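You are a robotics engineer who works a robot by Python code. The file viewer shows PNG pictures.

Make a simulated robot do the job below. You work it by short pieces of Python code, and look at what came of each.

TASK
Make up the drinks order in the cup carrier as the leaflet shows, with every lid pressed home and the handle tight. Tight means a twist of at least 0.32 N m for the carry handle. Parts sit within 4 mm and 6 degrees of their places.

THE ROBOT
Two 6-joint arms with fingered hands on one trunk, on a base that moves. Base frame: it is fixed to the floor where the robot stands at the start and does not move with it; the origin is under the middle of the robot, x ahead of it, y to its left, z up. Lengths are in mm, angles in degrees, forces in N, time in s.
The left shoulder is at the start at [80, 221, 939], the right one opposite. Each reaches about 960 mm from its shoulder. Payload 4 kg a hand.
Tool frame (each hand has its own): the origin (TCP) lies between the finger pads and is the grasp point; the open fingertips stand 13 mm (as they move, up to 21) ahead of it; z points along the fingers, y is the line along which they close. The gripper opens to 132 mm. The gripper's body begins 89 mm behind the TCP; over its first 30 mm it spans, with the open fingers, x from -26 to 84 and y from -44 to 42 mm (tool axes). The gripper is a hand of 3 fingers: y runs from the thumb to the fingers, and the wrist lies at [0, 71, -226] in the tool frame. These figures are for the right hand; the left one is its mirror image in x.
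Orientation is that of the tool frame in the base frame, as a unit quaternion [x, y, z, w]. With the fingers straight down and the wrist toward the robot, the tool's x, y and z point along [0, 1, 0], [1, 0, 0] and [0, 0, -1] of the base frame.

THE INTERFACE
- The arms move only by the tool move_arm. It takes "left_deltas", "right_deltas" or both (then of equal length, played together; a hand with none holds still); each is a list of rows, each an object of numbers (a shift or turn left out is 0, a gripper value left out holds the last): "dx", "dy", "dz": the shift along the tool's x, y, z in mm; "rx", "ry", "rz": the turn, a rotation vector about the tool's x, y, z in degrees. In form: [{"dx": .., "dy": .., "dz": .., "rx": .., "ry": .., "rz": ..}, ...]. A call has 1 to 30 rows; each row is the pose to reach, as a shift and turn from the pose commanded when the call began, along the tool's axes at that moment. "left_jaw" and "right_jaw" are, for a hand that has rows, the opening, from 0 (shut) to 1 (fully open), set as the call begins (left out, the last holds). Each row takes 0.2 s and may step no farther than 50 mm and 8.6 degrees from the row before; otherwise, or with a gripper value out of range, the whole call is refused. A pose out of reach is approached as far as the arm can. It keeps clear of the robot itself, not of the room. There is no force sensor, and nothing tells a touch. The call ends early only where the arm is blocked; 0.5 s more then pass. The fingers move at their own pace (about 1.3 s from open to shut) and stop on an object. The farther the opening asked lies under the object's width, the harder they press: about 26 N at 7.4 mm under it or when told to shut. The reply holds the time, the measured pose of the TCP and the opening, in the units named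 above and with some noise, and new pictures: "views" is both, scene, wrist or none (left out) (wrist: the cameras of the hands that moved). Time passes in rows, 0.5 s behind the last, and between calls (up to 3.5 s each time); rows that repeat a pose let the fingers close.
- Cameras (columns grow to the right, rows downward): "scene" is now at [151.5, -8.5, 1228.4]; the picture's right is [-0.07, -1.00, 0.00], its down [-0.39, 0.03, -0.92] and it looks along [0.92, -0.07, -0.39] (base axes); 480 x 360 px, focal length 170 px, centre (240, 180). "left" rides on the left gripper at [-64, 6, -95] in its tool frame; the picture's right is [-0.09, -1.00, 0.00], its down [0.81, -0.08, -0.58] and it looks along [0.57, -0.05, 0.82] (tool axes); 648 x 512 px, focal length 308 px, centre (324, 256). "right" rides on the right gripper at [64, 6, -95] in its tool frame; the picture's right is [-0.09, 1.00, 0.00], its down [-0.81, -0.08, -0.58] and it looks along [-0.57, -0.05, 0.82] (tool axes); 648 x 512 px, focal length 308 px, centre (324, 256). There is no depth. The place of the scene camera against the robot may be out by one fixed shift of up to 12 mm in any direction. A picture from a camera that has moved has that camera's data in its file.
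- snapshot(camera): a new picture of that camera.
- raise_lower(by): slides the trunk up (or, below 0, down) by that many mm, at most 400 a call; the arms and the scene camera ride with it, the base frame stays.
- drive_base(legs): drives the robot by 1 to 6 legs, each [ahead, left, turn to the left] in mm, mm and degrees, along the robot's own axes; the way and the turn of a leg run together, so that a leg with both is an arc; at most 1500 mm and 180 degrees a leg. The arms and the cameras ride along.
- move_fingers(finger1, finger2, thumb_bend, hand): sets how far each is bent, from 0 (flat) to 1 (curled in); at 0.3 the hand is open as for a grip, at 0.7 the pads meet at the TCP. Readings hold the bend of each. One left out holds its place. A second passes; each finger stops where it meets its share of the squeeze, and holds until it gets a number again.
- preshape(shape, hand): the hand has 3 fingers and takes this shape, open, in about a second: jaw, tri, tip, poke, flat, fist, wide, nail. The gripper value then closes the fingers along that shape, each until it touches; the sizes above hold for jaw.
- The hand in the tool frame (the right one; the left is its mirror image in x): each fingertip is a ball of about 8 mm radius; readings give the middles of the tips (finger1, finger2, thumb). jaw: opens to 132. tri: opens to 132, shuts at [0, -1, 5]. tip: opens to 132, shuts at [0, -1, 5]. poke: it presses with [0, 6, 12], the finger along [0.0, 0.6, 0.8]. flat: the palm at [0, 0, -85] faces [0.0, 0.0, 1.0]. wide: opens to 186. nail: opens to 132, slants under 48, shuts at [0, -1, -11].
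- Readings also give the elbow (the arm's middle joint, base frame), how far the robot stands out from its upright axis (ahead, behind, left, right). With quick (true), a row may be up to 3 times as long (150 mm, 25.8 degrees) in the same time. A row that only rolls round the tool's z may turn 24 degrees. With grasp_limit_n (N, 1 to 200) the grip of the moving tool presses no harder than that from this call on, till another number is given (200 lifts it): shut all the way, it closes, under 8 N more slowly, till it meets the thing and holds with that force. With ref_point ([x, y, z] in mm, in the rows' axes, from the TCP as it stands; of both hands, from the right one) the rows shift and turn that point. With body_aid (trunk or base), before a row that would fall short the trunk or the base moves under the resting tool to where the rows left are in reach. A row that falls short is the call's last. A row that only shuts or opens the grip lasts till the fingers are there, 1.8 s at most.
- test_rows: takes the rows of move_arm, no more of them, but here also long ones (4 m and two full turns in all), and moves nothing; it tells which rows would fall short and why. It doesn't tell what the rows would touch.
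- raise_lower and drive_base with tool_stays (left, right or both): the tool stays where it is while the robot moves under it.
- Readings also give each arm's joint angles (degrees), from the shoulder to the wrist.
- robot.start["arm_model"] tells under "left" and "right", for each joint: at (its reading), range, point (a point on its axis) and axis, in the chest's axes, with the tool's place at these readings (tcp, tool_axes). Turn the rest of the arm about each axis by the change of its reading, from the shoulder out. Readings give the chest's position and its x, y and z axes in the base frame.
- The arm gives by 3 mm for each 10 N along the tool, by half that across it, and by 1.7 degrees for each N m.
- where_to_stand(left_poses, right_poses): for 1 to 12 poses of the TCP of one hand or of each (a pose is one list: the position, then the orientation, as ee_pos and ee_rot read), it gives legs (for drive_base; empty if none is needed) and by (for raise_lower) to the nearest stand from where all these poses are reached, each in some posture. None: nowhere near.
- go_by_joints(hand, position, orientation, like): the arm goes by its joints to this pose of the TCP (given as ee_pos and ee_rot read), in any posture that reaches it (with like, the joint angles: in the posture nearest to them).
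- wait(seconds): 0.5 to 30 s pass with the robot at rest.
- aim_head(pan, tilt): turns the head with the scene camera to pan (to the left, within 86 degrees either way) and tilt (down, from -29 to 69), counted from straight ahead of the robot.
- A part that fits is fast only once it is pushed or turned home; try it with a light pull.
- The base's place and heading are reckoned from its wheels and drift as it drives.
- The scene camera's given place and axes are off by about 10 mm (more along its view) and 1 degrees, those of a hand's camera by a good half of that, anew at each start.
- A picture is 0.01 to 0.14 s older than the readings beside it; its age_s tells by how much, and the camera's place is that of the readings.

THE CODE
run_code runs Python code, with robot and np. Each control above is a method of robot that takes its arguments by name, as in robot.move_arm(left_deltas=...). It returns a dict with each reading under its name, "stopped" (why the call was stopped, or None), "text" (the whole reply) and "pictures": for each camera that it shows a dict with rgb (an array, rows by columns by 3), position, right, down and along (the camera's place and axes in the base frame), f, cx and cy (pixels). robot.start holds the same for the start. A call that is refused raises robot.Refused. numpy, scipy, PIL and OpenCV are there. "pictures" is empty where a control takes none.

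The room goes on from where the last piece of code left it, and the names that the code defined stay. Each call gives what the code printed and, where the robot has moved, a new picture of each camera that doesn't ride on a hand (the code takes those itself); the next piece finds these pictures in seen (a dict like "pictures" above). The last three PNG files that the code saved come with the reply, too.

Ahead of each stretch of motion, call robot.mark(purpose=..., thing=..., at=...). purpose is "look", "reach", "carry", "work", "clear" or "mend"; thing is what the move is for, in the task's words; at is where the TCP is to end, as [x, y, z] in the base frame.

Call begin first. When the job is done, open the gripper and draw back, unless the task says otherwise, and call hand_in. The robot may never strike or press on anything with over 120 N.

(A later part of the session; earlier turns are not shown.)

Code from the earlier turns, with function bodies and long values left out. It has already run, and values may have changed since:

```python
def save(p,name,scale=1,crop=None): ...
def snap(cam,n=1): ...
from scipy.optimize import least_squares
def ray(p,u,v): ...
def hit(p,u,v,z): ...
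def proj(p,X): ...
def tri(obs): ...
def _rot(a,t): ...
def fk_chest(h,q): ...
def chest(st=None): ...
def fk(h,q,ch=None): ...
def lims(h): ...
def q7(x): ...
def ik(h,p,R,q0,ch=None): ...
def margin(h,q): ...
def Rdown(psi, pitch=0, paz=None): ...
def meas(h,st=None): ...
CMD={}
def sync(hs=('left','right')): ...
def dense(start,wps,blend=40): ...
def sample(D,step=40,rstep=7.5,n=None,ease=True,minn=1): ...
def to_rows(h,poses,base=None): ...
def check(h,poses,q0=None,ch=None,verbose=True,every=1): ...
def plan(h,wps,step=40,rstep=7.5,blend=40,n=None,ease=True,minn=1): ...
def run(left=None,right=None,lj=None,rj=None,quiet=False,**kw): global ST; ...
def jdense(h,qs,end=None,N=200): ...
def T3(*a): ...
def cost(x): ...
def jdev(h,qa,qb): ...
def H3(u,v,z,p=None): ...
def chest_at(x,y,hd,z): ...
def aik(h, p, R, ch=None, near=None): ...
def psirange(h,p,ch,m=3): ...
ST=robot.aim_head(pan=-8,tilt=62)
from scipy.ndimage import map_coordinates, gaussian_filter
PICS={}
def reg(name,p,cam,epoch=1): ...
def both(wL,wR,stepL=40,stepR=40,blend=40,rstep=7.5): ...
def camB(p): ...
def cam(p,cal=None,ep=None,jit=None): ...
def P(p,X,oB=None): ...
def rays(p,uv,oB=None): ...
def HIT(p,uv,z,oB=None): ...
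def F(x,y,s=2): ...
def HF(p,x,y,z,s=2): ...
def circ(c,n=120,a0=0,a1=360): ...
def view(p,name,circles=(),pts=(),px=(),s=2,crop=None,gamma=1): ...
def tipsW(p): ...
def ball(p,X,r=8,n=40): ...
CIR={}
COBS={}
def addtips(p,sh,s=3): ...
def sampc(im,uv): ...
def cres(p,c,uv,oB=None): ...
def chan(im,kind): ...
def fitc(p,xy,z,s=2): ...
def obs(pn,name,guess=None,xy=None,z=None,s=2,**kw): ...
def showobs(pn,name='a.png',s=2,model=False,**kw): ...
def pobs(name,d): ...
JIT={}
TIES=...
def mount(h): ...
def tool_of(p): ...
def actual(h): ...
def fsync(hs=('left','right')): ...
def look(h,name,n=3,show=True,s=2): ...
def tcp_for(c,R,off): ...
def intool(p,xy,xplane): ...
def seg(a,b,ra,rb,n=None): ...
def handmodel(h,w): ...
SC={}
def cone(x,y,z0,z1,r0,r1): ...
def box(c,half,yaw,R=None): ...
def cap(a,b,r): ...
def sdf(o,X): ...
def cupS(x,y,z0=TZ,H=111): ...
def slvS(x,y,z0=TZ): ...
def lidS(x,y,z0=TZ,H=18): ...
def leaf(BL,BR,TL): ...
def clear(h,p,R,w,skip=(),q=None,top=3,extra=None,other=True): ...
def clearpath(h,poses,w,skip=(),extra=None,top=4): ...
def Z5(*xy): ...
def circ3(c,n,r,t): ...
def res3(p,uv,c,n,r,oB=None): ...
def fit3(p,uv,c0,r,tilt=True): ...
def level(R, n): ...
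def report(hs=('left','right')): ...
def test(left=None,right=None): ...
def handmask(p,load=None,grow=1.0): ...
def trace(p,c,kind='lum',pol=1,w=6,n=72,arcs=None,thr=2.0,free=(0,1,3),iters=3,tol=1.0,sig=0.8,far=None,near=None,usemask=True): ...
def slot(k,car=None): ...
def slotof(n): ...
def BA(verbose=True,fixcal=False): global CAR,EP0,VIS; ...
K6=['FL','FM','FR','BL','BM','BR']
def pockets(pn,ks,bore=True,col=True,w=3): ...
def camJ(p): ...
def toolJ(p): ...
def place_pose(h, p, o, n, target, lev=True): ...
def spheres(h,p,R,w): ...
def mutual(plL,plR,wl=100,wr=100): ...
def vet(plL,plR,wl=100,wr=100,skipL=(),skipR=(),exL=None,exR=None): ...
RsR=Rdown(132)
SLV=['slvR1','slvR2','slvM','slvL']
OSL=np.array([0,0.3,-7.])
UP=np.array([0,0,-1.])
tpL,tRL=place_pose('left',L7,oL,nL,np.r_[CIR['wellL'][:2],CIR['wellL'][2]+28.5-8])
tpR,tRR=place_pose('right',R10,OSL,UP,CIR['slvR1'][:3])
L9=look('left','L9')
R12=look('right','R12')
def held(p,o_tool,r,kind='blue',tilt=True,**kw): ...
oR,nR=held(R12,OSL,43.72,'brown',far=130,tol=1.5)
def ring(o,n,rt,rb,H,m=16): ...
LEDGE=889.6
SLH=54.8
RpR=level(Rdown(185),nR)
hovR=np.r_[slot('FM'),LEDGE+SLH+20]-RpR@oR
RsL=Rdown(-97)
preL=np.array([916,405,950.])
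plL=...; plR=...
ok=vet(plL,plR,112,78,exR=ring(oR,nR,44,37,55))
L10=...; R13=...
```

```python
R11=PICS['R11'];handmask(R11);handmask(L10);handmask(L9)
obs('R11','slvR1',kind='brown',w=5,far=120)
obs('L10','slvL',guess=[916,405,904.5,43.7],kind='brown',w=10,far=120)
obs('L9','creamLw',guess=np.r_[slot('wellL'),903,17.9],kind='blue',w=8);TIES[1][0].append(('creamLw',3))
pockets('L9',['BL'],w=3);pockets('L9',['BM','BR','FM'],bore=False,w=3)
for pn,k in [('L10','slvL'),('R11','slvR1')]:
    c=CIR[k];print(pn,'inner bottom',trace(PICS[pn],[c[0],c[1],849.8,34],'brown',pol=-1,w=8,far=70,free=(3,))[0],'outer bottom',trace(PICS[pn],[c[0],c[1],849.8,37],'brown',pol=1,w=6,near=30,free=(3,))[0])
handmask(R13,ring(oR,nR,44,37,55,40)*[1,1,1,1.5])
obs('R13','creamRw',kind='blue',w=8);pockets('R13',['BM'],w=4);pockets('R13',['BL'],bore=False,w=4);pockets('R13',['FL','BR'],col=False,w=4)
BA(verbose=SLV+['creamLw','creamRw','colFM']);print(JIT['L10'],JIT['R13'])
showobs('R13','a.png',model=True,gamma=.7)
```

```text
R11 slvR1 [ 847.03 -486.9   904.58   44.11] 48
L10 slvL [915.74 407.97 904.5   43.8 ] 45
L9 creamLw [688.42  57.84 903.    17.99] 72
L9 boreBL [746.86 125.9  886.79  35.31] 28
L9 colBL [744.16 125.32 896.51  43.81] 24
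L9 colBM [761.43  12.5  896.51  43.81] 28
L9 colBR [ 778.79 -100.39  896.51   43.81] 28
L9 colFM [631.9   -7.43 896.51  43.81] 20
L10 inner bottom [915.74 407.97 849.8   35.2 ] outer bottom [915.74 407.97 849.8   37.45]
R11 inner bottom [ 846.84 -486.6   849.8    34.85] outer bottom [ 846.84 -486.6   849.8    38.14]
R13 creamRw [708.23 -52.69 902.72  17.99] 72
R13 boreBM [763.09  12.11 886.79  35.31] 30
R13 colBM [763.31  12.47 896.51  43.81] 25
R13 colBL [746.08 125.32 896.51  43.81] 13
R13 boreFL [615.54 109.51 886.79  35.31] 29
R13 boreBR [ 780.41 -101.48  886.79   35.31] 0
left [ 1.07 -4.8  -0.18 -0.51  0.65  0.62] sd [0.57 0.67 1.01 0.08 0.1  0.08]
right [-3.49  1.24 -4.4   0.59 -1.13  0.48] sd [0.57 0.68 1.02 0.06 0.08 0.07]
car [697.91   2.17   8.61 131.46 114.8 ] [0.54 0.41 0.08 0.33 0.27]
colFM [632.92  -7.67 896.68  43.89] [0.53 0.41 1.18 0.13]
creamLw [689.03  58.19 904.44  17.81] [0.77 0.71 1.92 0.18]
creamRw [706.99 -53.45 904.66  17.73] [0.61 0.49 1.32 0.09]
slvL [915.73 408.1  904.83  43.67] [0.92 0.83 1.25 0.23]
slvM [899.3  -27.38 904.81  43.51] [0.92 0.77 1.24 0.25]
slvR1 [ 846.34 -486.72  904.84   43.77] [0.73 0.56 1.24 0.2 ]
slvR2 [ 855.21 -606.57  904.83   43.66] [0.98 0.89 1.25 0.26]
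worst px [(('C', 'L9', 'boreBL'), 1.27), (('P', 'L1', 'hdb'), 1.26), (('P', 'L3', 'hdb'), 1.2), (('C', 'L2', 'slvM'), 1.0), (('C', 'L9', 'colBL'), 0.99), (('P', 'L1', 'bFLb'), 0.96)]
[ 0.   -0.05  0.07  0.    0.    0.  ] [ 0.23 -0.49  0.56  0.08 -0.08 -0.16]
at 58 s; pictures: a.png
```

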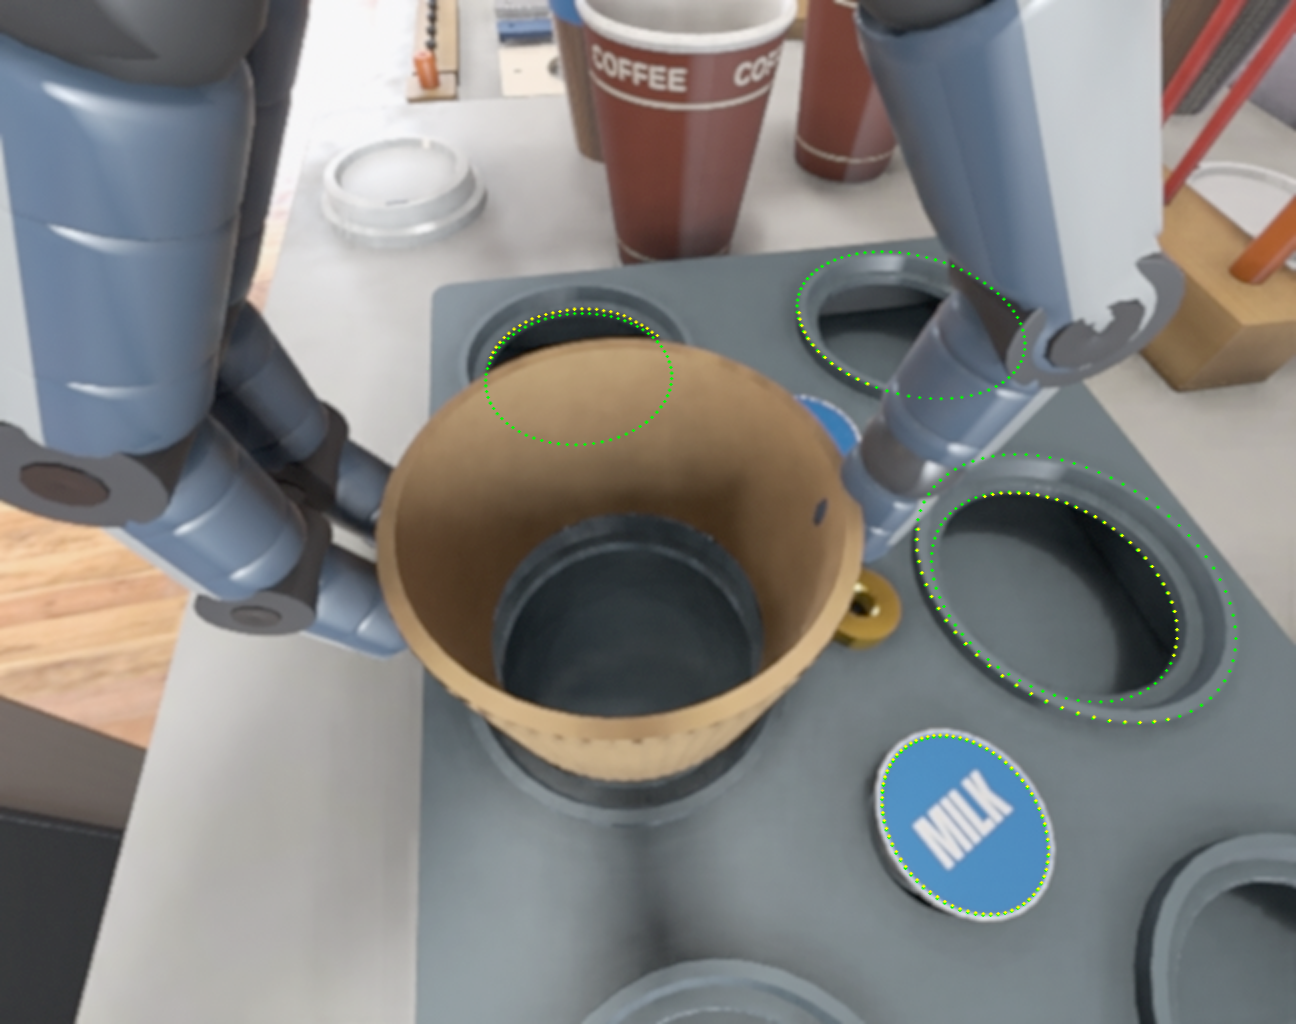

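```python
COBS.pop(('R13','boreFL'));COBS.pop(('L9','boreBL'));BA(verbose=False)
def trace3(p,c,n,r,kind,pol,w=4,far=None,near=None,thr=2.0,N=72,sig=.8,mask=None,arcs=None):
    im=gaussian_filter(chan(p['rgb'],kind),sig)[...,None];Hh,Ww=im.shape[:2];oB=cam(p)
    t=np.linspace(0,2*np.pi,N,endpoint=False);X=circ3(c,n,r,t);v=c-oB[0];v=v-n*(v@n);v/=np.linalg.norm(v);cs=np.degrees(np.arccos(np.clip((X-c)@v/r,-1,1)))
    if far: t=t[cs<=far]
    if near: t=t[cs>=180-near]
    if arcs: t=t[np.any([(cs>=a)&(cs<=b) for a,b in arcs],0)]
    a=P(p,circ3(c,n,r,t),oB);b=P(p,circ3(c,n,r,t+1e-3),oB)-a;nn=np.c_[b[:,1],-b[:,0]];nn/=np.linalg.norm(nn,axis=1)[:,None]
    nn*=np.sign(((P(p,circ3(c,n,r+.1,t),oB)-a)*nn).sum(1))[:,None];s=np.arange(-w,w+.01,.25)
    v=sampc(im,a[:,None]+nn[:,None]*s[None,:,None])[...,0];g=-np.gradient(v,s,axis=1);g=np.abs(g) if pol==0 else g*pol
    k=g.argmax(1);gm=g.max(1);ok=(gm>thr)&(k>0)&(k<len(s)-1)
    wt=np.clip(g-0.6*gm[:,None],0,None)*(np.abs(s[None]-s[k][:,None])<=1.5);so=(wt*s).sum(1)/(wt.sum(1)+1e-9)
    uv=a+nn*so[:,None];ok&=(uv[:,0]>2)&(uv[:,0]<Ww-2)&(uv[:,1]>2)&(uv[:,1]<Hh-2);uv=uv[ok]
    if mask is not None: uv=uv[mask[uv[:,1].astype(int),uv[:,0].astype(int)]==0]
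    return uv
def fitobj(p,spec,o,n,ws=(7,3,2),upright=False,show=None,mask='hand',quiet=False):
    t,R=p['tool'];x=np.r_[t+R@o,(R@n)[:2]/(R@n)[2]];m=None
    if upright: x[3:]=0
    if mask=='hand': old=p.get('mask');m=handmask(p);p['mask']=old if old is not None else m
    def cn(x): n=np.r_[x[3:],1];return x[:3],n/np.linalg.norm(n)
    for w in ws:
        c,nw=cn(x);U=[trace3(p,c-nw*dz,nw,r,w=w,mask=m,**kw) for dz,r,kw in spec];xs=x.copy()
        def f(x):
            c,nw=cn(x);return np.concatenate([res3(p,u,c-nw*dz,nw,r) for (dz,r,kw),u in zip(spec,U) if len(u)]+[x[3:]*(1e4 if upright else 3),(x[:3]-xs[:3])*.05])
        s=least_squares(f,x,loss='cauchy',f_scale=.6);x=s.x
    c,nw=cn(x);o=R.T@(c-t);n=R.T@nw
    if not quiet: print(p['name'],'centre',c,'tilt',np.degrees(x[3:]),'in tool',o,n*100,'pts',[len(u) for u in U],'med %.2f'%np.median(np.abs(s.fun)))
    if show: view(p,show,circles=[circ3(c-nw*dz,nw,r,np.linspace(0,2*np.pi,60)) for dz,r,kw in spec],px=[u for u in U if len(u)])
    return o,n
SPS=[(0,43.75,dict(kind='brown',pol=1,far=130)),(SLH,35.0,dict(kind='brown',pol=-1,far=80)),(SLH,37.9,dict(kind='brown',pol=1,near=30))]
oR,nR=fitobj(R13,SPS,oR,nR,show='a.png')
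tpR,tRR=place_pose('right',R13,oR-nR*SLH,nR,np.r_[slot('FM'),LEDGE]);print(tpR-CMD['right'][0])
OSL=np.array([0,-1.2,-7.])
tpL,tRL=place_pose('left',L10,OSL,UP,CIR['slvL'][:3]);print(tpL-CMD['left'][0])
```

```text
left [ 0.46 -4.81 -0.32 -0.5   0.86  0.7 ] sd [0.58 0.67 1.01 0.08 0.1  0.08]
right [-3.87  1.32 -4.3   0.57 -0.99  0.53] sd [0.57 0.68 1.02 0.06 0.08 0.07]
car [697.91   2.22   8.66 131.55 114.71] [0.54 0.41 0.08 0.33 0.27]
worst px [(('P', 'L1', 'hdb'), 1.34), (('C', 'L2', 'slvM'), 1.1), (('P', 'L3', 'hdb'), 1.1), (('P', 'R7', 'bFLt'), 0.98), (('P', 'L1', 'st2b'), 0.96), (('P', 'L1', 'bFLb'), 0.93)]
R13 centre [633.02  -5.15 962.02] tilt [-0.46  1.45] in tool [-0.64 -1.22 -7.79] [ -1.34   0.1  -99.99] pts [24, 32, 12] med 0.19
[  0.07  -2.09 -17.79]
[  2.4    1.57 -52.13]
at 58 s; pictures: a.png
```

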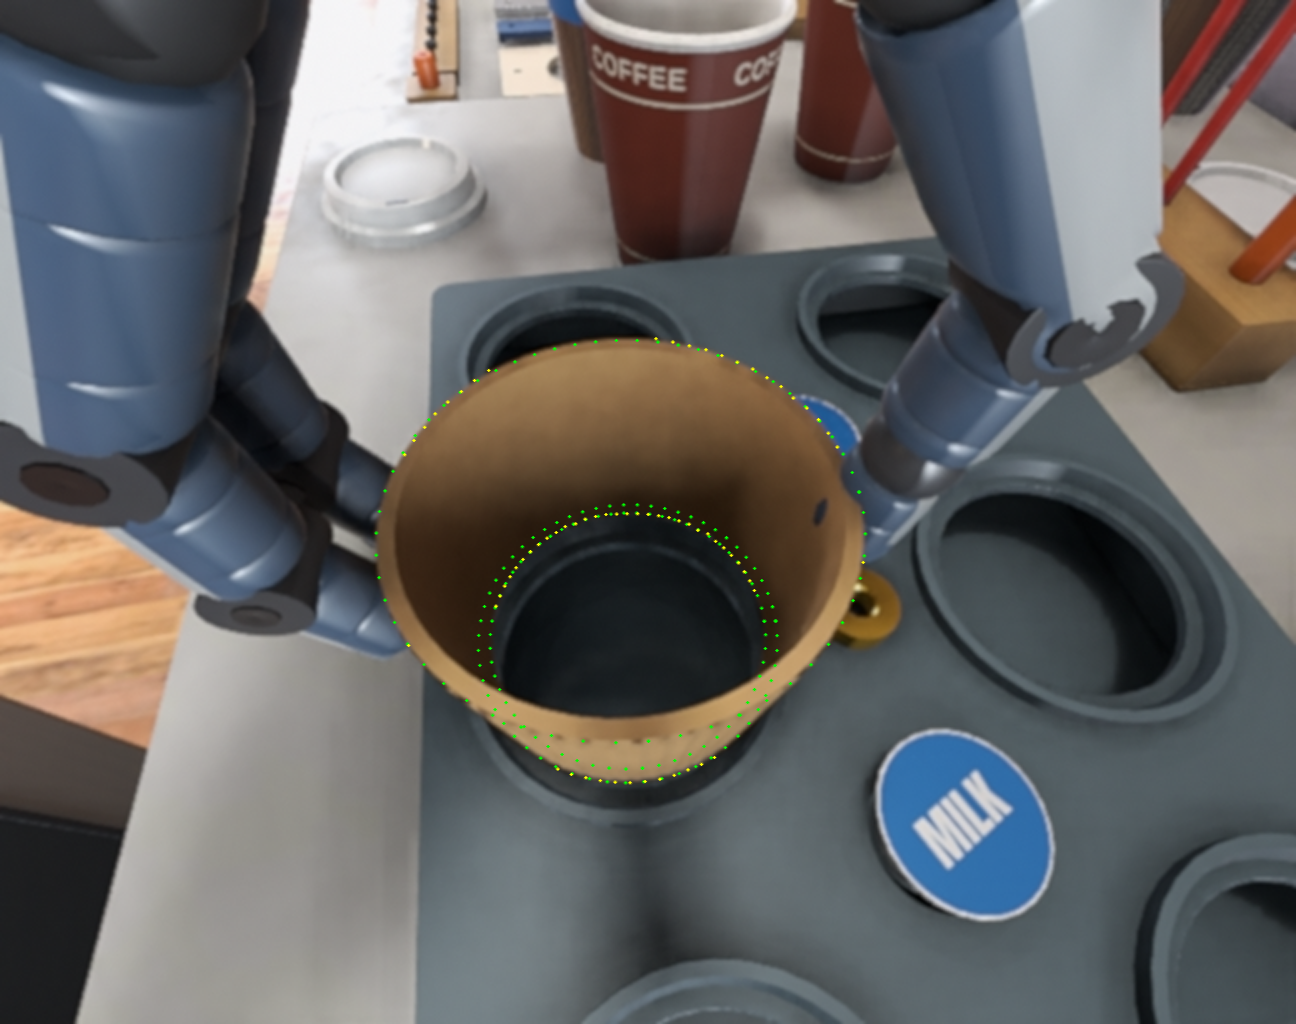

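```python
tpR=tpR+[0,0,-1.5]
plL,plR=both([(tpL+[0,0,32],tRL),(tpL,tRL)],[(tpR+[0,0,12],tRR),(tpR,tRR)],15,7,5)
robot.mark(purpose='carry',thing='a sleeve into the front middle pocket',at=list(map(float,tpR)))
run(plL,plR);L11=look('left','L11');R14=look('right','R14')
fitobj(R14,SPS,oR,nR);print(slot('FM'),LEDGE+SLH);fitobj(L11,SPS,OSL,UP,upright=True)
```

```text
left cmd [918.4  406.57 897.87] d cam [-1.61  1.69  0.49] d rd [-2.4   0.23  1.73] rot d [-0.29 -0.26  0.23] [-0.32 -0.23  0.23] w 112.7 q [   9.1   26.6   73.8  -36.   -82.8 -115.4]
right cmd [631.77 -10.39 938.47] d cam [ 0.19  2.3  -0.94] d rd [ 0.23  1.39 -1.37] rot d [-0.4  -0.17 -0.32] [-0.32 -0.28 -0.22] w 78.0 q [ -57.6  -14.1  130.1  -34.1  -93.1 -127.3]
R14 centre [633.13  -7.46 945.59] tilt [0.37 0.63] in tool [-0.61 -1.19 -8.05] [ -2.06  -0.28 -99.98] pts [21, 29, 12] med 0.25
[632.88  -7.68] 944.4
L11 centre [916.93 409.02 904.61] tilt [-0.  0.] in tool [ 0.07 -0.75 -6.25] [   0.28    0.33 -100.  ] pts [52, 32, 12] med 0.15
at 60 s; pictures: scene, l.png, r.png
```

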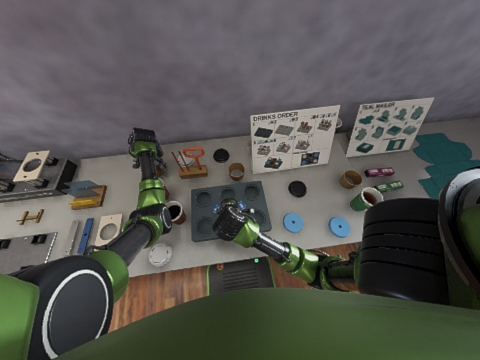

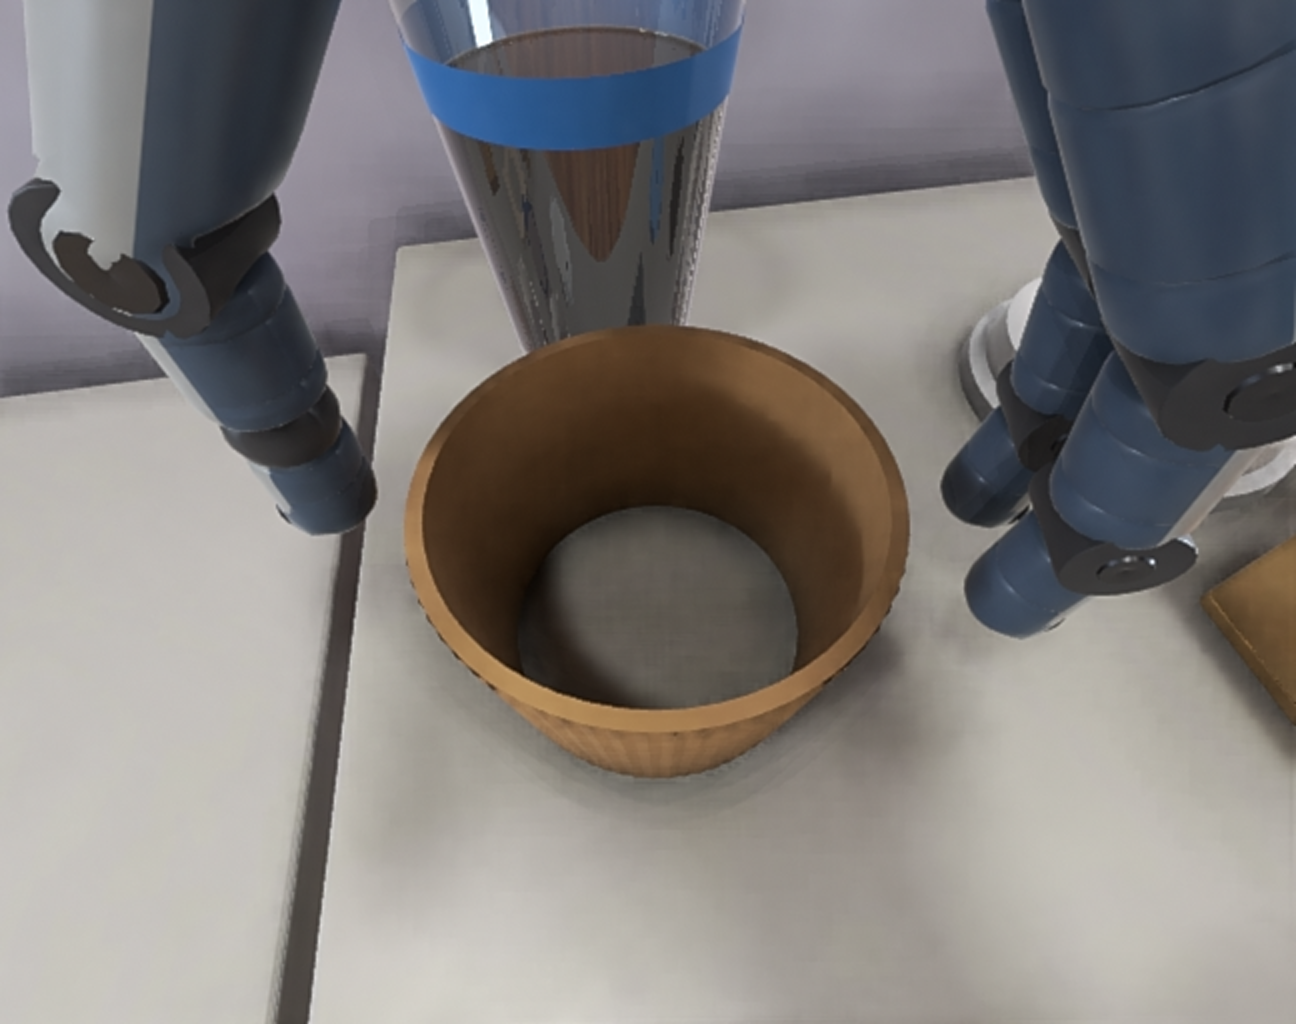

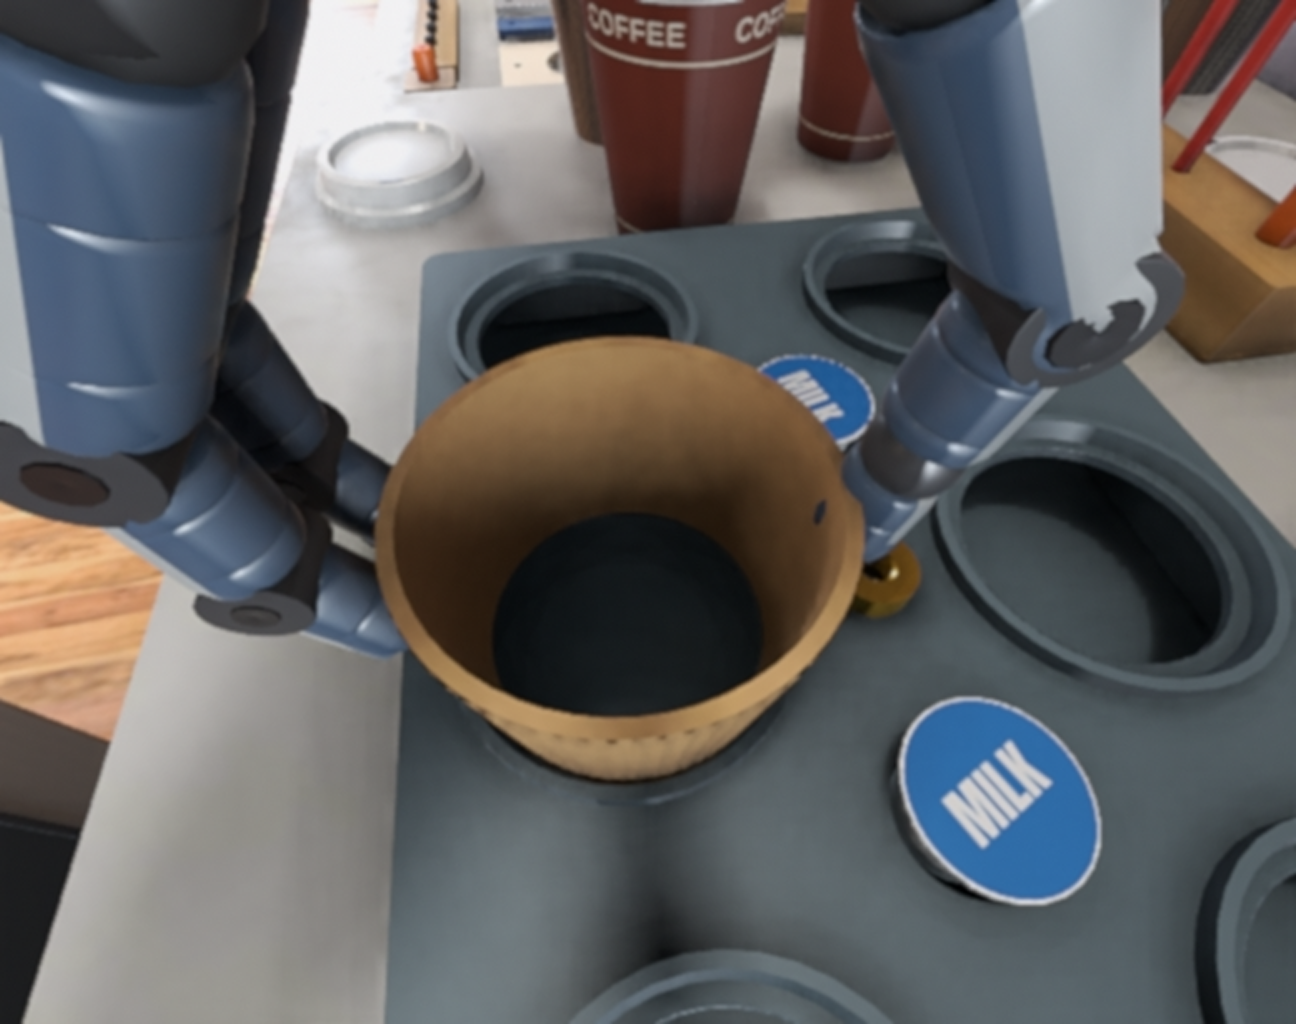

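```python
SC['sFM']=slvS(*slot('FM'),LEDGE);SC.pop('slvL');SC['slvR2']=slvS(*CIR['slvR2'][:2])
oL,nL=np.array([0,-1.3,-7.5]),UP
RpL=Rdown(-140);hovL=np.r_[slot('BL'),LEDGE+SLH+20]-RpL@oL
RsR=Rdown(108);preR=np.r_[CIR['slvR2'][:2],948]
plL=[CMD['left']]*5+plan('left',[(CMD['left'][0]+[-6,-3,135],Rdown(-110,3,10)),((790,310,1040),Rdown(-135,3,10)),((750,150,1010),RpL),(hovL,RpL)],step=40,blend=45)
plR=[CMD['right']]+plan('right',[(CMD['right'][0]+[0,0,62],Rdown(185,3,50)),((740,-300,1010),Rdown(145,4,0)),((850,-585,990),RsR),(preR,RsR)],step=40,blend=35)
clearpath('left',plL[7:],78,('table',),ring(oL,nL,44,38,55))
ok=vet(plL,plR,78,112)
```

```text
left clearance [(11.1, 'clrB', 'load', 0), (12.9, 'colBL', 'load', 11), (19.4, 'carrier', 'load', 11), (21.3, 'redB', 'load', 6)]
left rows 19 worst err 0.0 min margin 15.9
left clearance [(33.3, 'clrB', 'palm', 0), (43.9, 'creamL', 'fingerT', 18), (47.7, 'colBL', 'thumbT', 18), (50.3, 'redB', 'cam', 0)]
right rows 21 worst err 3.6 min margin 0.0
right clearance [(9.1, 'sFM', 'thumbT', 0), (33.4, 'colFM', 'thumbT', 0), (34.8, 'slvR2', 'thumbT', 20), (35.3, 'carrier', 'thumbT', 0)]
between arms (np.float64(129.6), 0)
right hand would fall short: row 8, 9, 10, 11 (row 8: joint 3 at its end (1 is at the shoulder); short by 39.0 mm and 5.0 degrees; another posture of the arm reaches the last pose; with body_aid the robot looks for a place from which the rows are in reach)
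left fingertips at the last pose, as now bent (base frame): [[687.0, 93.0, 953.0], [702.0, 74.0, 954.0], [793.0, 167.0, 955.0]]
right fingertips at the last pose, as now bent (base frame): [[828.0, -567.0, 942.0], [851.0, -559.0, 943.0], [868.0, -652.0, 944.0]]
at 60 s; pictures: scene
```

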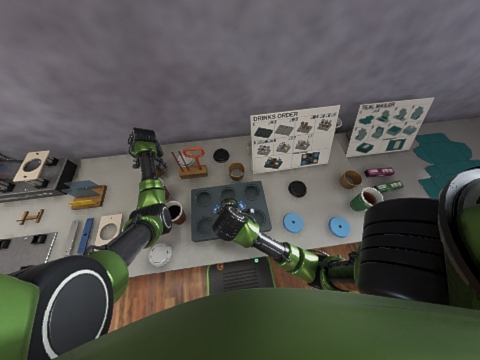

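```python
plR=[CMD['right']]+plan('right',[(CMD['right'][0]+[0,0,58],Rdown(185,2,50)),((770,-190,995),Rdown(158,3,20)),((850,-585,990),RsR),(preR,RsR)],step=42,blend=35)
ok=vet(plL,plR,78,112)
robot.mark(purpose='carry',thing='a sleeve to the back left pocket (right hand reaches for a sleeve)',at=list(map(float,hovL)))
if ok:
    run(plL,plR,lj=0.0,rj=0.85,grasp_limit_n=10)
    L12=look('left','L12');R15=look('right','R15')
```

```text
left rows 19 worst err 0.0 min margin 15.9
left clearance [(33.3, 'clrB', 'palm', 0), (43.9, 'creamL', 'fingerT', 18), (47.7, 'colBL', 'thumbT', 18), (50.3, 'redB', 'cam', 0)]
right rows 20 worst err 0.0 min margin 6.6
right clearance [(9.1, 'sFM', 'thumbT', 0), (33.4, 'colFM', 'thumbT', 0), (34.8, 'slvR2', 'thumbT', 19), (35.3, 'carrier', 'thumbT', 0)]
between arms (np.float64(128.8), 1)
left cmd [744.67 124.69 956.9 ] d cam [-0.88 -1.35  3.01] d rd [-0.17 -0.89  2.8 ] rot d [-0.4  -0.6   0.33] [-0.35 -0.47  0.46] w 77.4 q [ -25.5   -5.7  126.5  -32.7  -94.9 -133. ]
right cmd [ 855.33 -606.27  948.  ] d cam [-0.67 -0.85 -2.65] d rd [-2.43 -0.33 -2.1 ] rot d [-0.21 -0.09  0.05] [-0.08 -0.24 -0.05] w 113.1 q [  44.4   15.6   98.2  -22.6  -80.2 -146.7]
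at 65 s; pictures: scene, l.png, r.png
```

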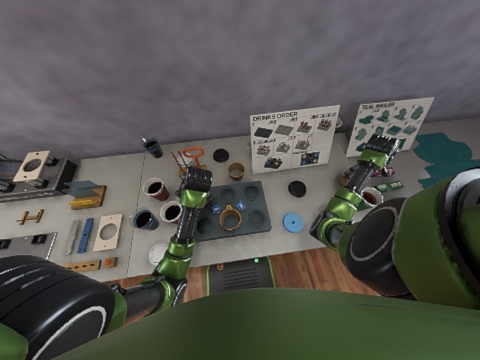

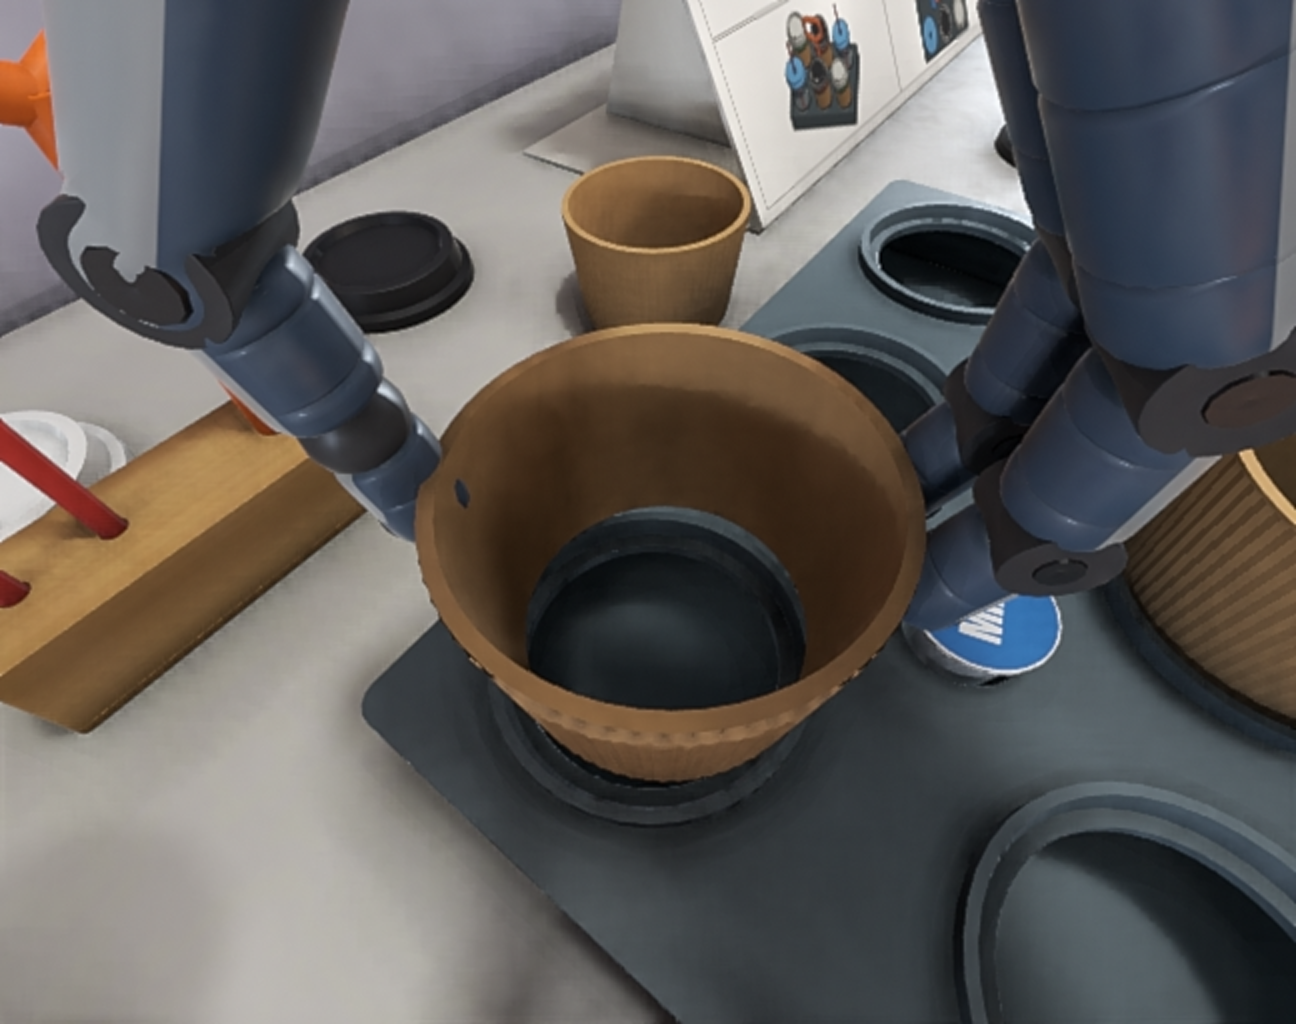

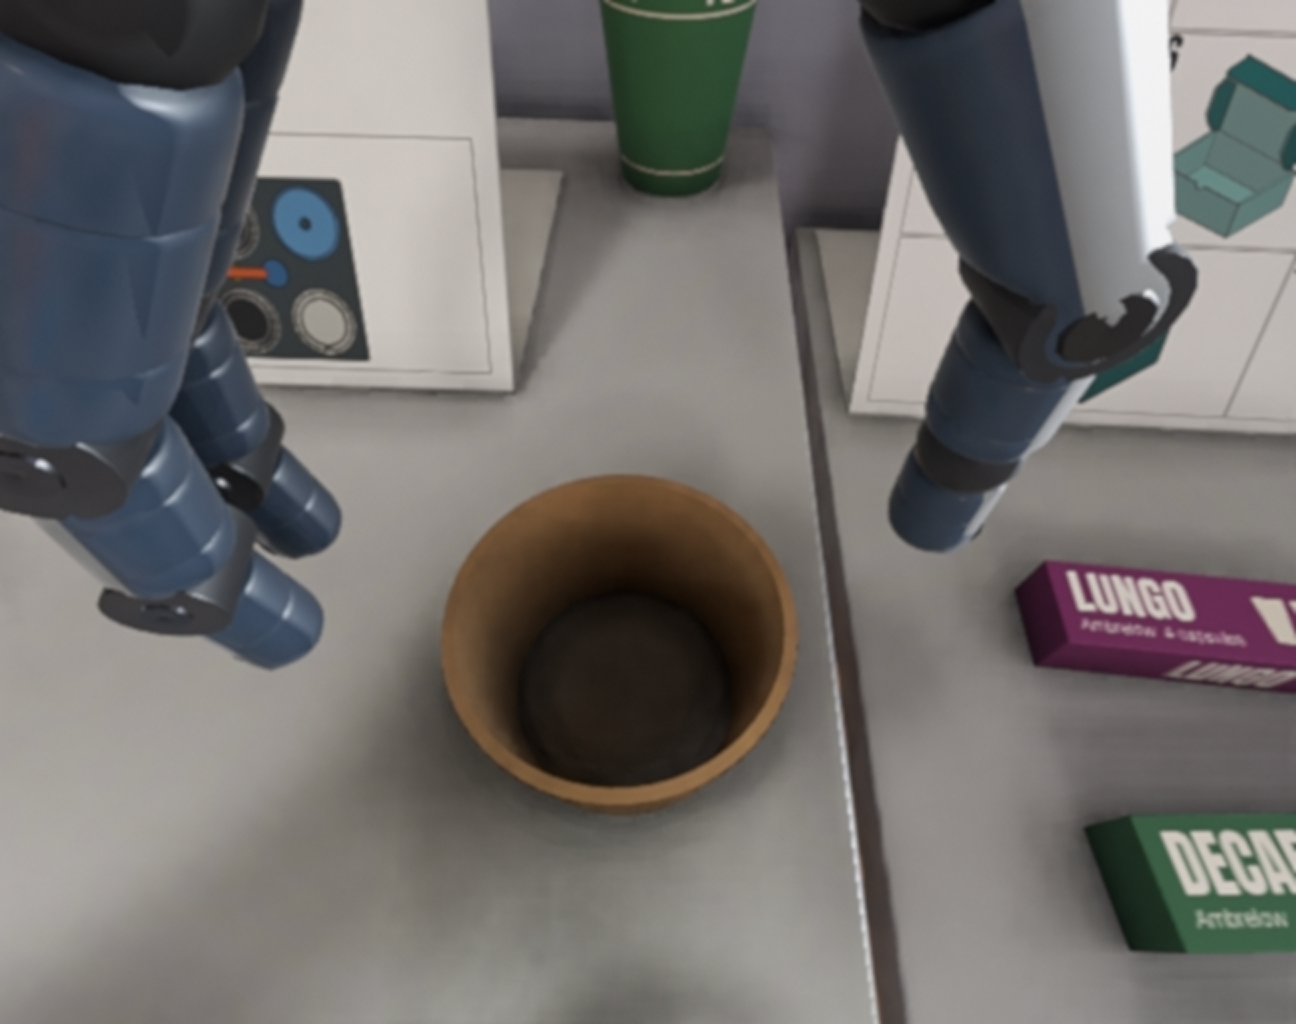

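```python
oL,nL=fitobj(L12,SPS,oL,nL);handmask(L12,ring(oL,nL,44,37,55,40)*[1,1,1,1.5]);handmask(R15)
obs('L12','slvM',kind='brown',w=4,far=80);obs('L12','creamLw',kind='blue',w=5);obs('L12','blA',kind='lin',pol=-1,w=3,near=70);pockets('L12',['BR','FL'],bore=False);
obs('R15','slvR2',kind='brown',w=6,far=120);pobs('leafBR',dict(R15=(513,390)));pobs('fBR',dict(R15=(369,360)));pobs('fTR',dict(R15=(340,180)))
BA(verbose=['slvR2','slvM']);print(JIT['L12'],JIT['R15'])
oL,nL=fitobj(L12,SPS,oL,nL)
tpL,tRL=place_pose('left',L12,oL-nL*SLH,nL,np.r_[slot('BL'),LEDGE-1]);print(tpL-CMD['left'][0])
tpR,tRR=place_pose('right',R15,OSL,UP,CIR['slvR2'][:3]);print(tpR-CMD['right'][0])
plL,plR=both([(tpL+[0,0,13],tRL),(tpL,tRL)],[(tpR+[0,0,30],tRR),(tpR,tRR)],7,15,5)
robot.mark(purpose='carry',thing='a sleeve into the back left pocket',at=list(map(float,tpL)))
if np.abs(tpL-CMD['left'][0])[:2].max()<5:
    run(plL,plR);L13=look('left','L13');R16=look('right','R16')
    fitobj(L13,SPS,oL,nL);print(slot('BL'),LEDGE+SLH);fitobj(R16,SPS,OSL,UP,upright=True)
```

```text
L12 centre [741.27 122.74 967.95] tilt [-0.73 -0.22] in tool [-1.08  2.28 -8.06] [  0.69   0.87 -99.99] pts [28, 32, 12] med 0.24
L12 slvM [901.76 -30.15 904.68  42.64] 32
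L12 creamLw [689.14  57.81 904.81  17.82] 32
L12 blA [1022.25   61.45  851.17   47.19] 19
L12 colBR [ 780.48 -102.98  896.6    43.83] 14
L12 colFL [615.25 105.36 896.6   43.83] 14
R15 slvR2 [ 854.52 -606.82  904.69   43.48] 48
left [ 0.43 -4.8  -0.25 -0.47  0.86  0.7 ] sd [0.57 0.67 0.98 0.08 0.09 0.08]
right [-3.8   1.32 -4.38  0.58 -0.98  0.55] sd [0.55 0.68 1.01 0.06 0.08 0.07]
car [697.76   2.18   8.64 131.52 114.68] [0.52 0.4  0.08 0.32 0.26]
slvM [899.35 -27.42 904.62  43.54] [0.87 0.73 1.22 0.23]
slvR2 [ 855.07 -606.18  904.64   43.73] [0.76 0.67 1.22 0.2 ]
worst px [(('P', 'L1', 'hdb'), 1.34), (('P', 'L3', 'hdb'), 1.13), (('C', 'L2', 'slvM'), 1.07), (('P', 'L1', 'st2b'), 0.97), (('P', 'R7', 'bFLt'), 0.96), (('P', 'L1', 'fBR'), 0.95)]
[ 0.19 -0.23  0.37  0.05  0.02 -0.01] [ 0.23  0.55 -0.29 -0.06  0.03  0.01]
L12 centre [741.25 122.7  967.87] tilt [-0.71 -0.24] in tool [-1.06  2.32 -7.98] [  0.74   0.86 -99.99] pts [28, 32, 12] med 0.25
[  4.06   2.5  -24.01]
[ -0.25   1.71 -48.32]
left cmd [748.73 127.19 932.89] d cam [-1.23 -1.85  3.49] d rd [-1.63  0.81  4.81] rot d [-0.1  -0.14  0.33] [ 0.02 -0.18  0.46] w 76.6 q [ -24.5   -6.   123.   -31.9  -92.  -132. ]
right cmd [ 855.08 -604.56  899.68] d cam [-1.93  0.83  0.89] d rd [-1.28  0.26 -0.28] rot d [-0.36 -0.15  0.02] [-0.37 -0.29 -0.17] w 113.1 q [  44.1   13.7   92.8  -23.6  -73.6 -143.5]
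L13 centre [746.65 124.11 944.52] tilt [ 1.25 -0.63] in tool [ 0.38  1.54 -8.12] [  2.17   0.21 -99.98] pts [28, 31, 12] med 0.32
[745.54 125.44] 944.4
R16 centre [ 853.95 -605.    905.35] tilt [ 0. -0.] in tool [-0.37 -1.47 -4.78] [   0.08   -0.34 -100.  ] pts [52, 31, 12] med 0.27
at 68 s; pictures: scene, l.png, r.png
```

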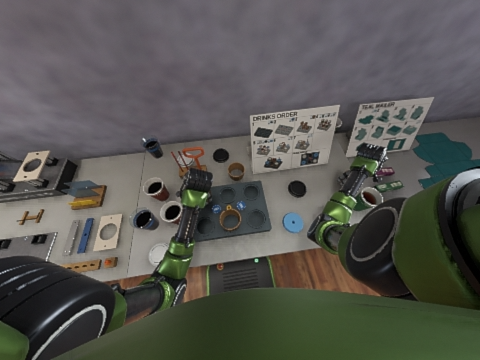

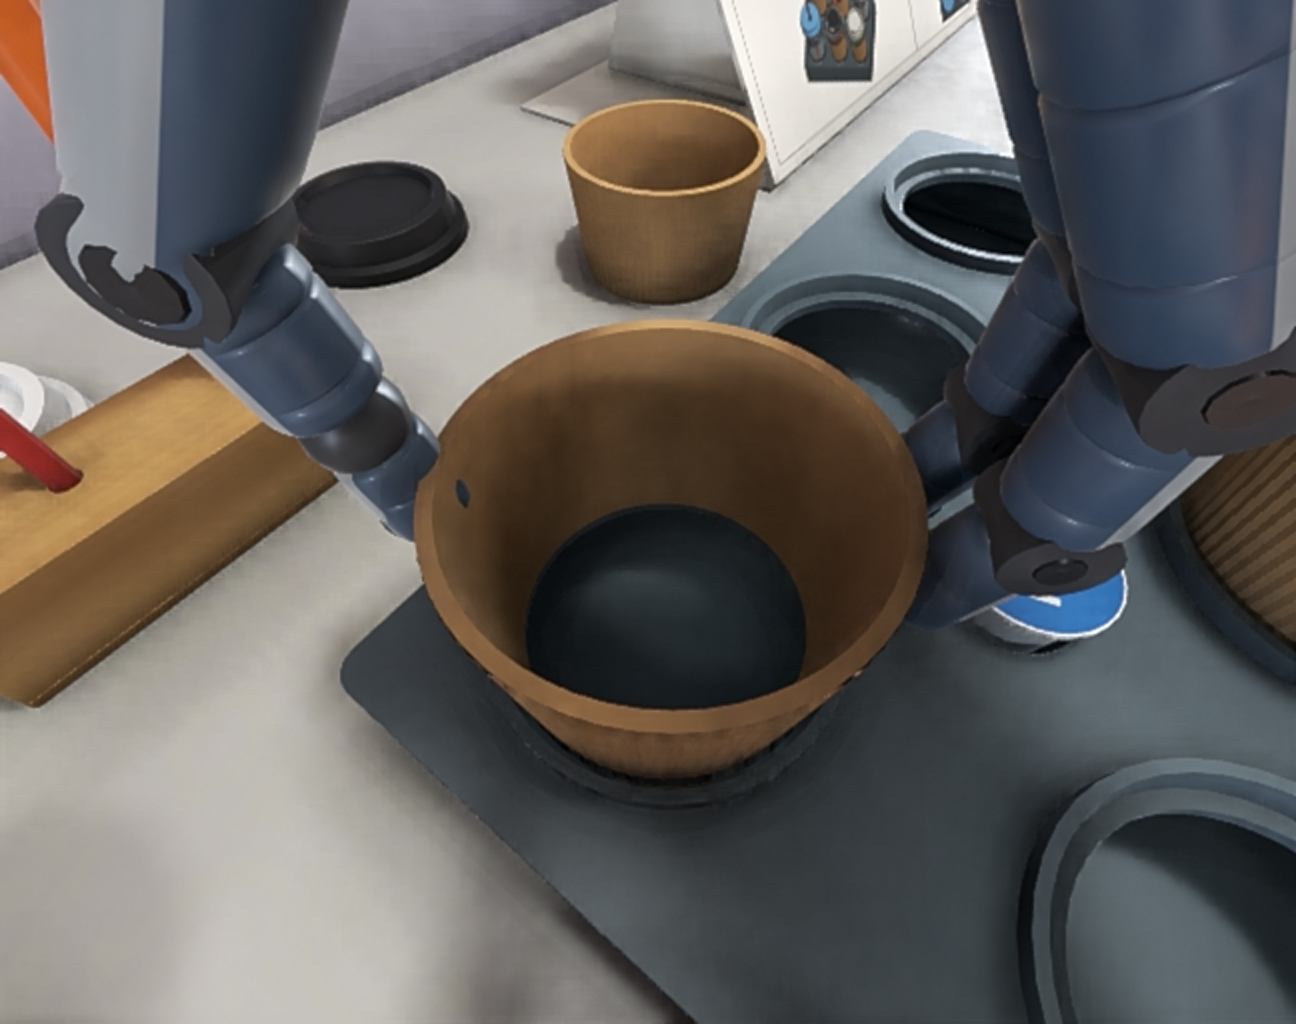

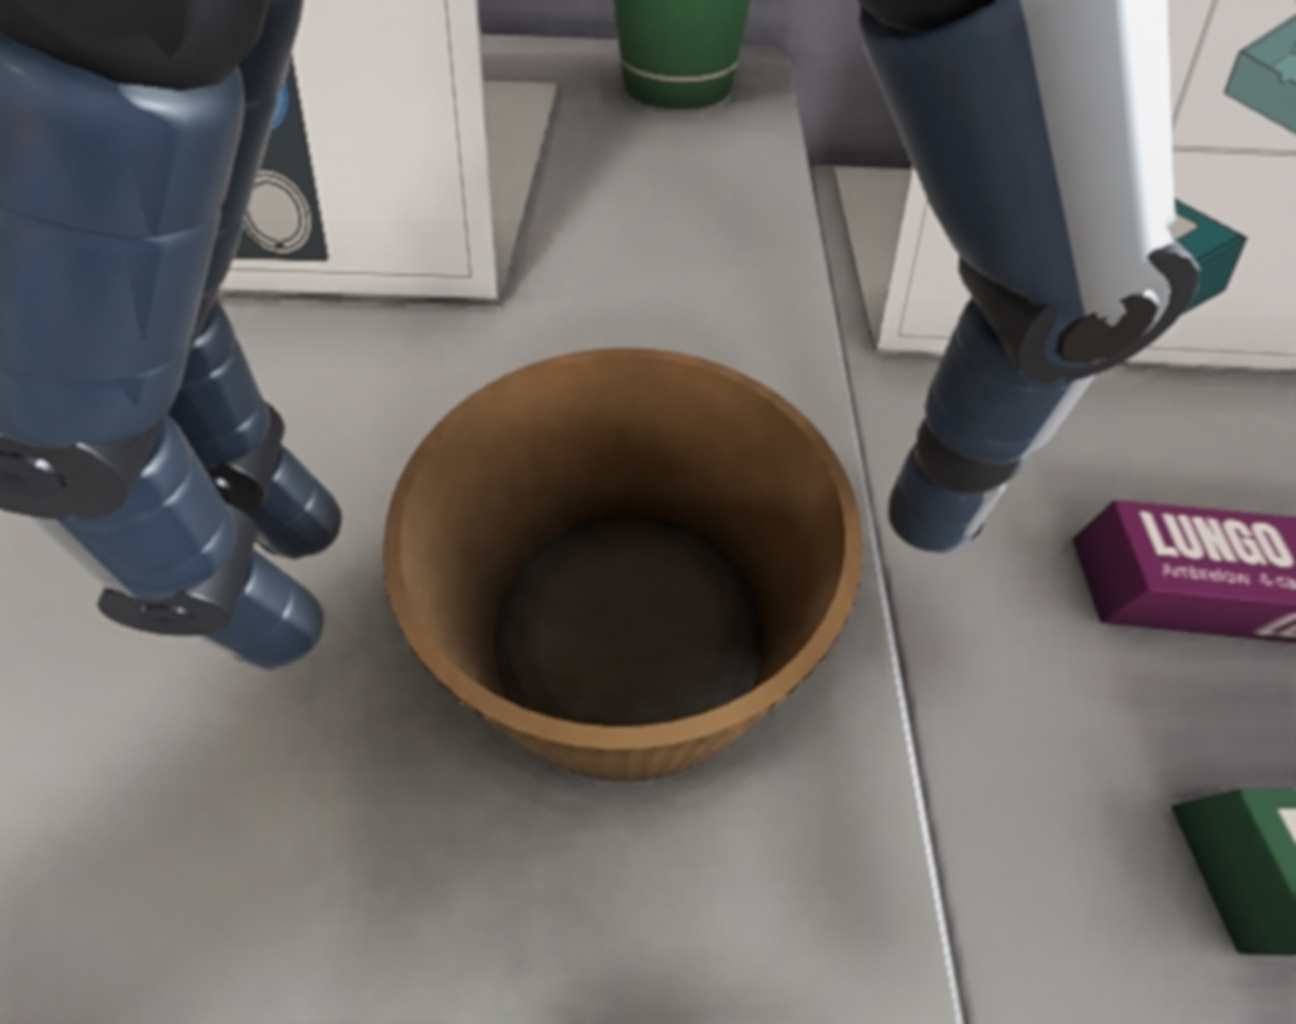

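```python
SC['sBL']=slvS(*slot('BL'),LEDGE);SC.pop('slvR2')
oR,nR=np.array([-0.4,-1.3,-5.5]),UP
RpR=Rdown(175);hovR=np.r_[slot('FR'),LEDGE+SLH+22]-RpR@oR
RsL=Rdown(-140);preL=np.r_[CIR['slvM'][:2],945]
plR=[CMD['right']]*5+plan('right',[(CMD['right'][0]+[0,10,75],Rdown(112)),((790,-400,980),Rdown(130)),((715,-190,975),Rdown(165)),(hovR,RpR)],step=40,blend=40)
plL=[CMD['left']]+plan('left',[(CMD['left'][0]+[0,0,60],CMD['left'][1]),((860,-10,990),RsL),(preL,RsL)],step=28,blend=30)
clearpath('right',plR[7:],78,('table',),ring(oR,nR,44,38,55))
ok=vet(plL,plR,112,78)
```

```text
right clearance [(14.9, 'colFR', 'load', 14), (21.4, 'carrier', 'load', 14), (29.0, 'sFM', 'load', 14), (32.6, 'creamR', 'load', 14)]
left rows 13 worst err 0.0 min margin 13.6
left clearance [(5.9, 'sBL', 'fingerT', 0), (17.9, 'creamL', 'fingerT', 0), (28.8, 'colBL', 'fingerT', 0), (29.5, 'carrier', 'thumbT', 0)]
right rows 22 worst err 0.0 min margin 4.6
right clearance [(24.4, 'grnA', 'cam', 0), (50.7, 'sFM', 'fingerT', 21), (51.7, 'colFR', 'thumbT', 21), (58.2, 'carrier', 'fingerT', 21)]
between arms (np.float64(48.8), 21)
at 68 s; pictures: scene
```

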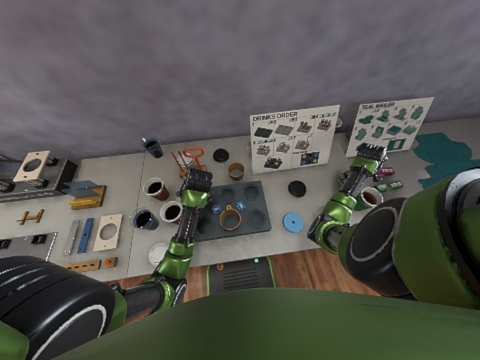

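```python
robot.mark(purpose='carry',thing='a sleeve to the front right pocket (left hand reaches for the last sleeve)',at=list(map(float,hovR)))
if ok:
    run(plL,plR,lj=0.85,rj=0.0,grasp_limit_n=10)
    L14=look('left','L14');R17=look('right','R17')
```

```text
left cmd [899.35 -27.42 945.  ] d cam [-0.25 -0.94  2.81] d rd [-1.05 -0.08  3.1 ] rot d [-0.28  0.02  0.23] [-0.26 -0.01  0.31] w 110.8 q [ -36.6   23.4   87.1  -36.5  -92.5 -119.1]
right cmd [ 648.66 -121.36  960.9 ] d cam [-0.91  3.   -0.78] d rd [-0.86  1.86 -1.8 ] rot d [-0.24 -0.37  0.03] [-0.34 -0.31 -0.11] w 78.4 q [ -42.9  -25.5  142.1  -32.9  -91.3 -132. ]
at 75 s; pictures: scene, l.png, r.png
```

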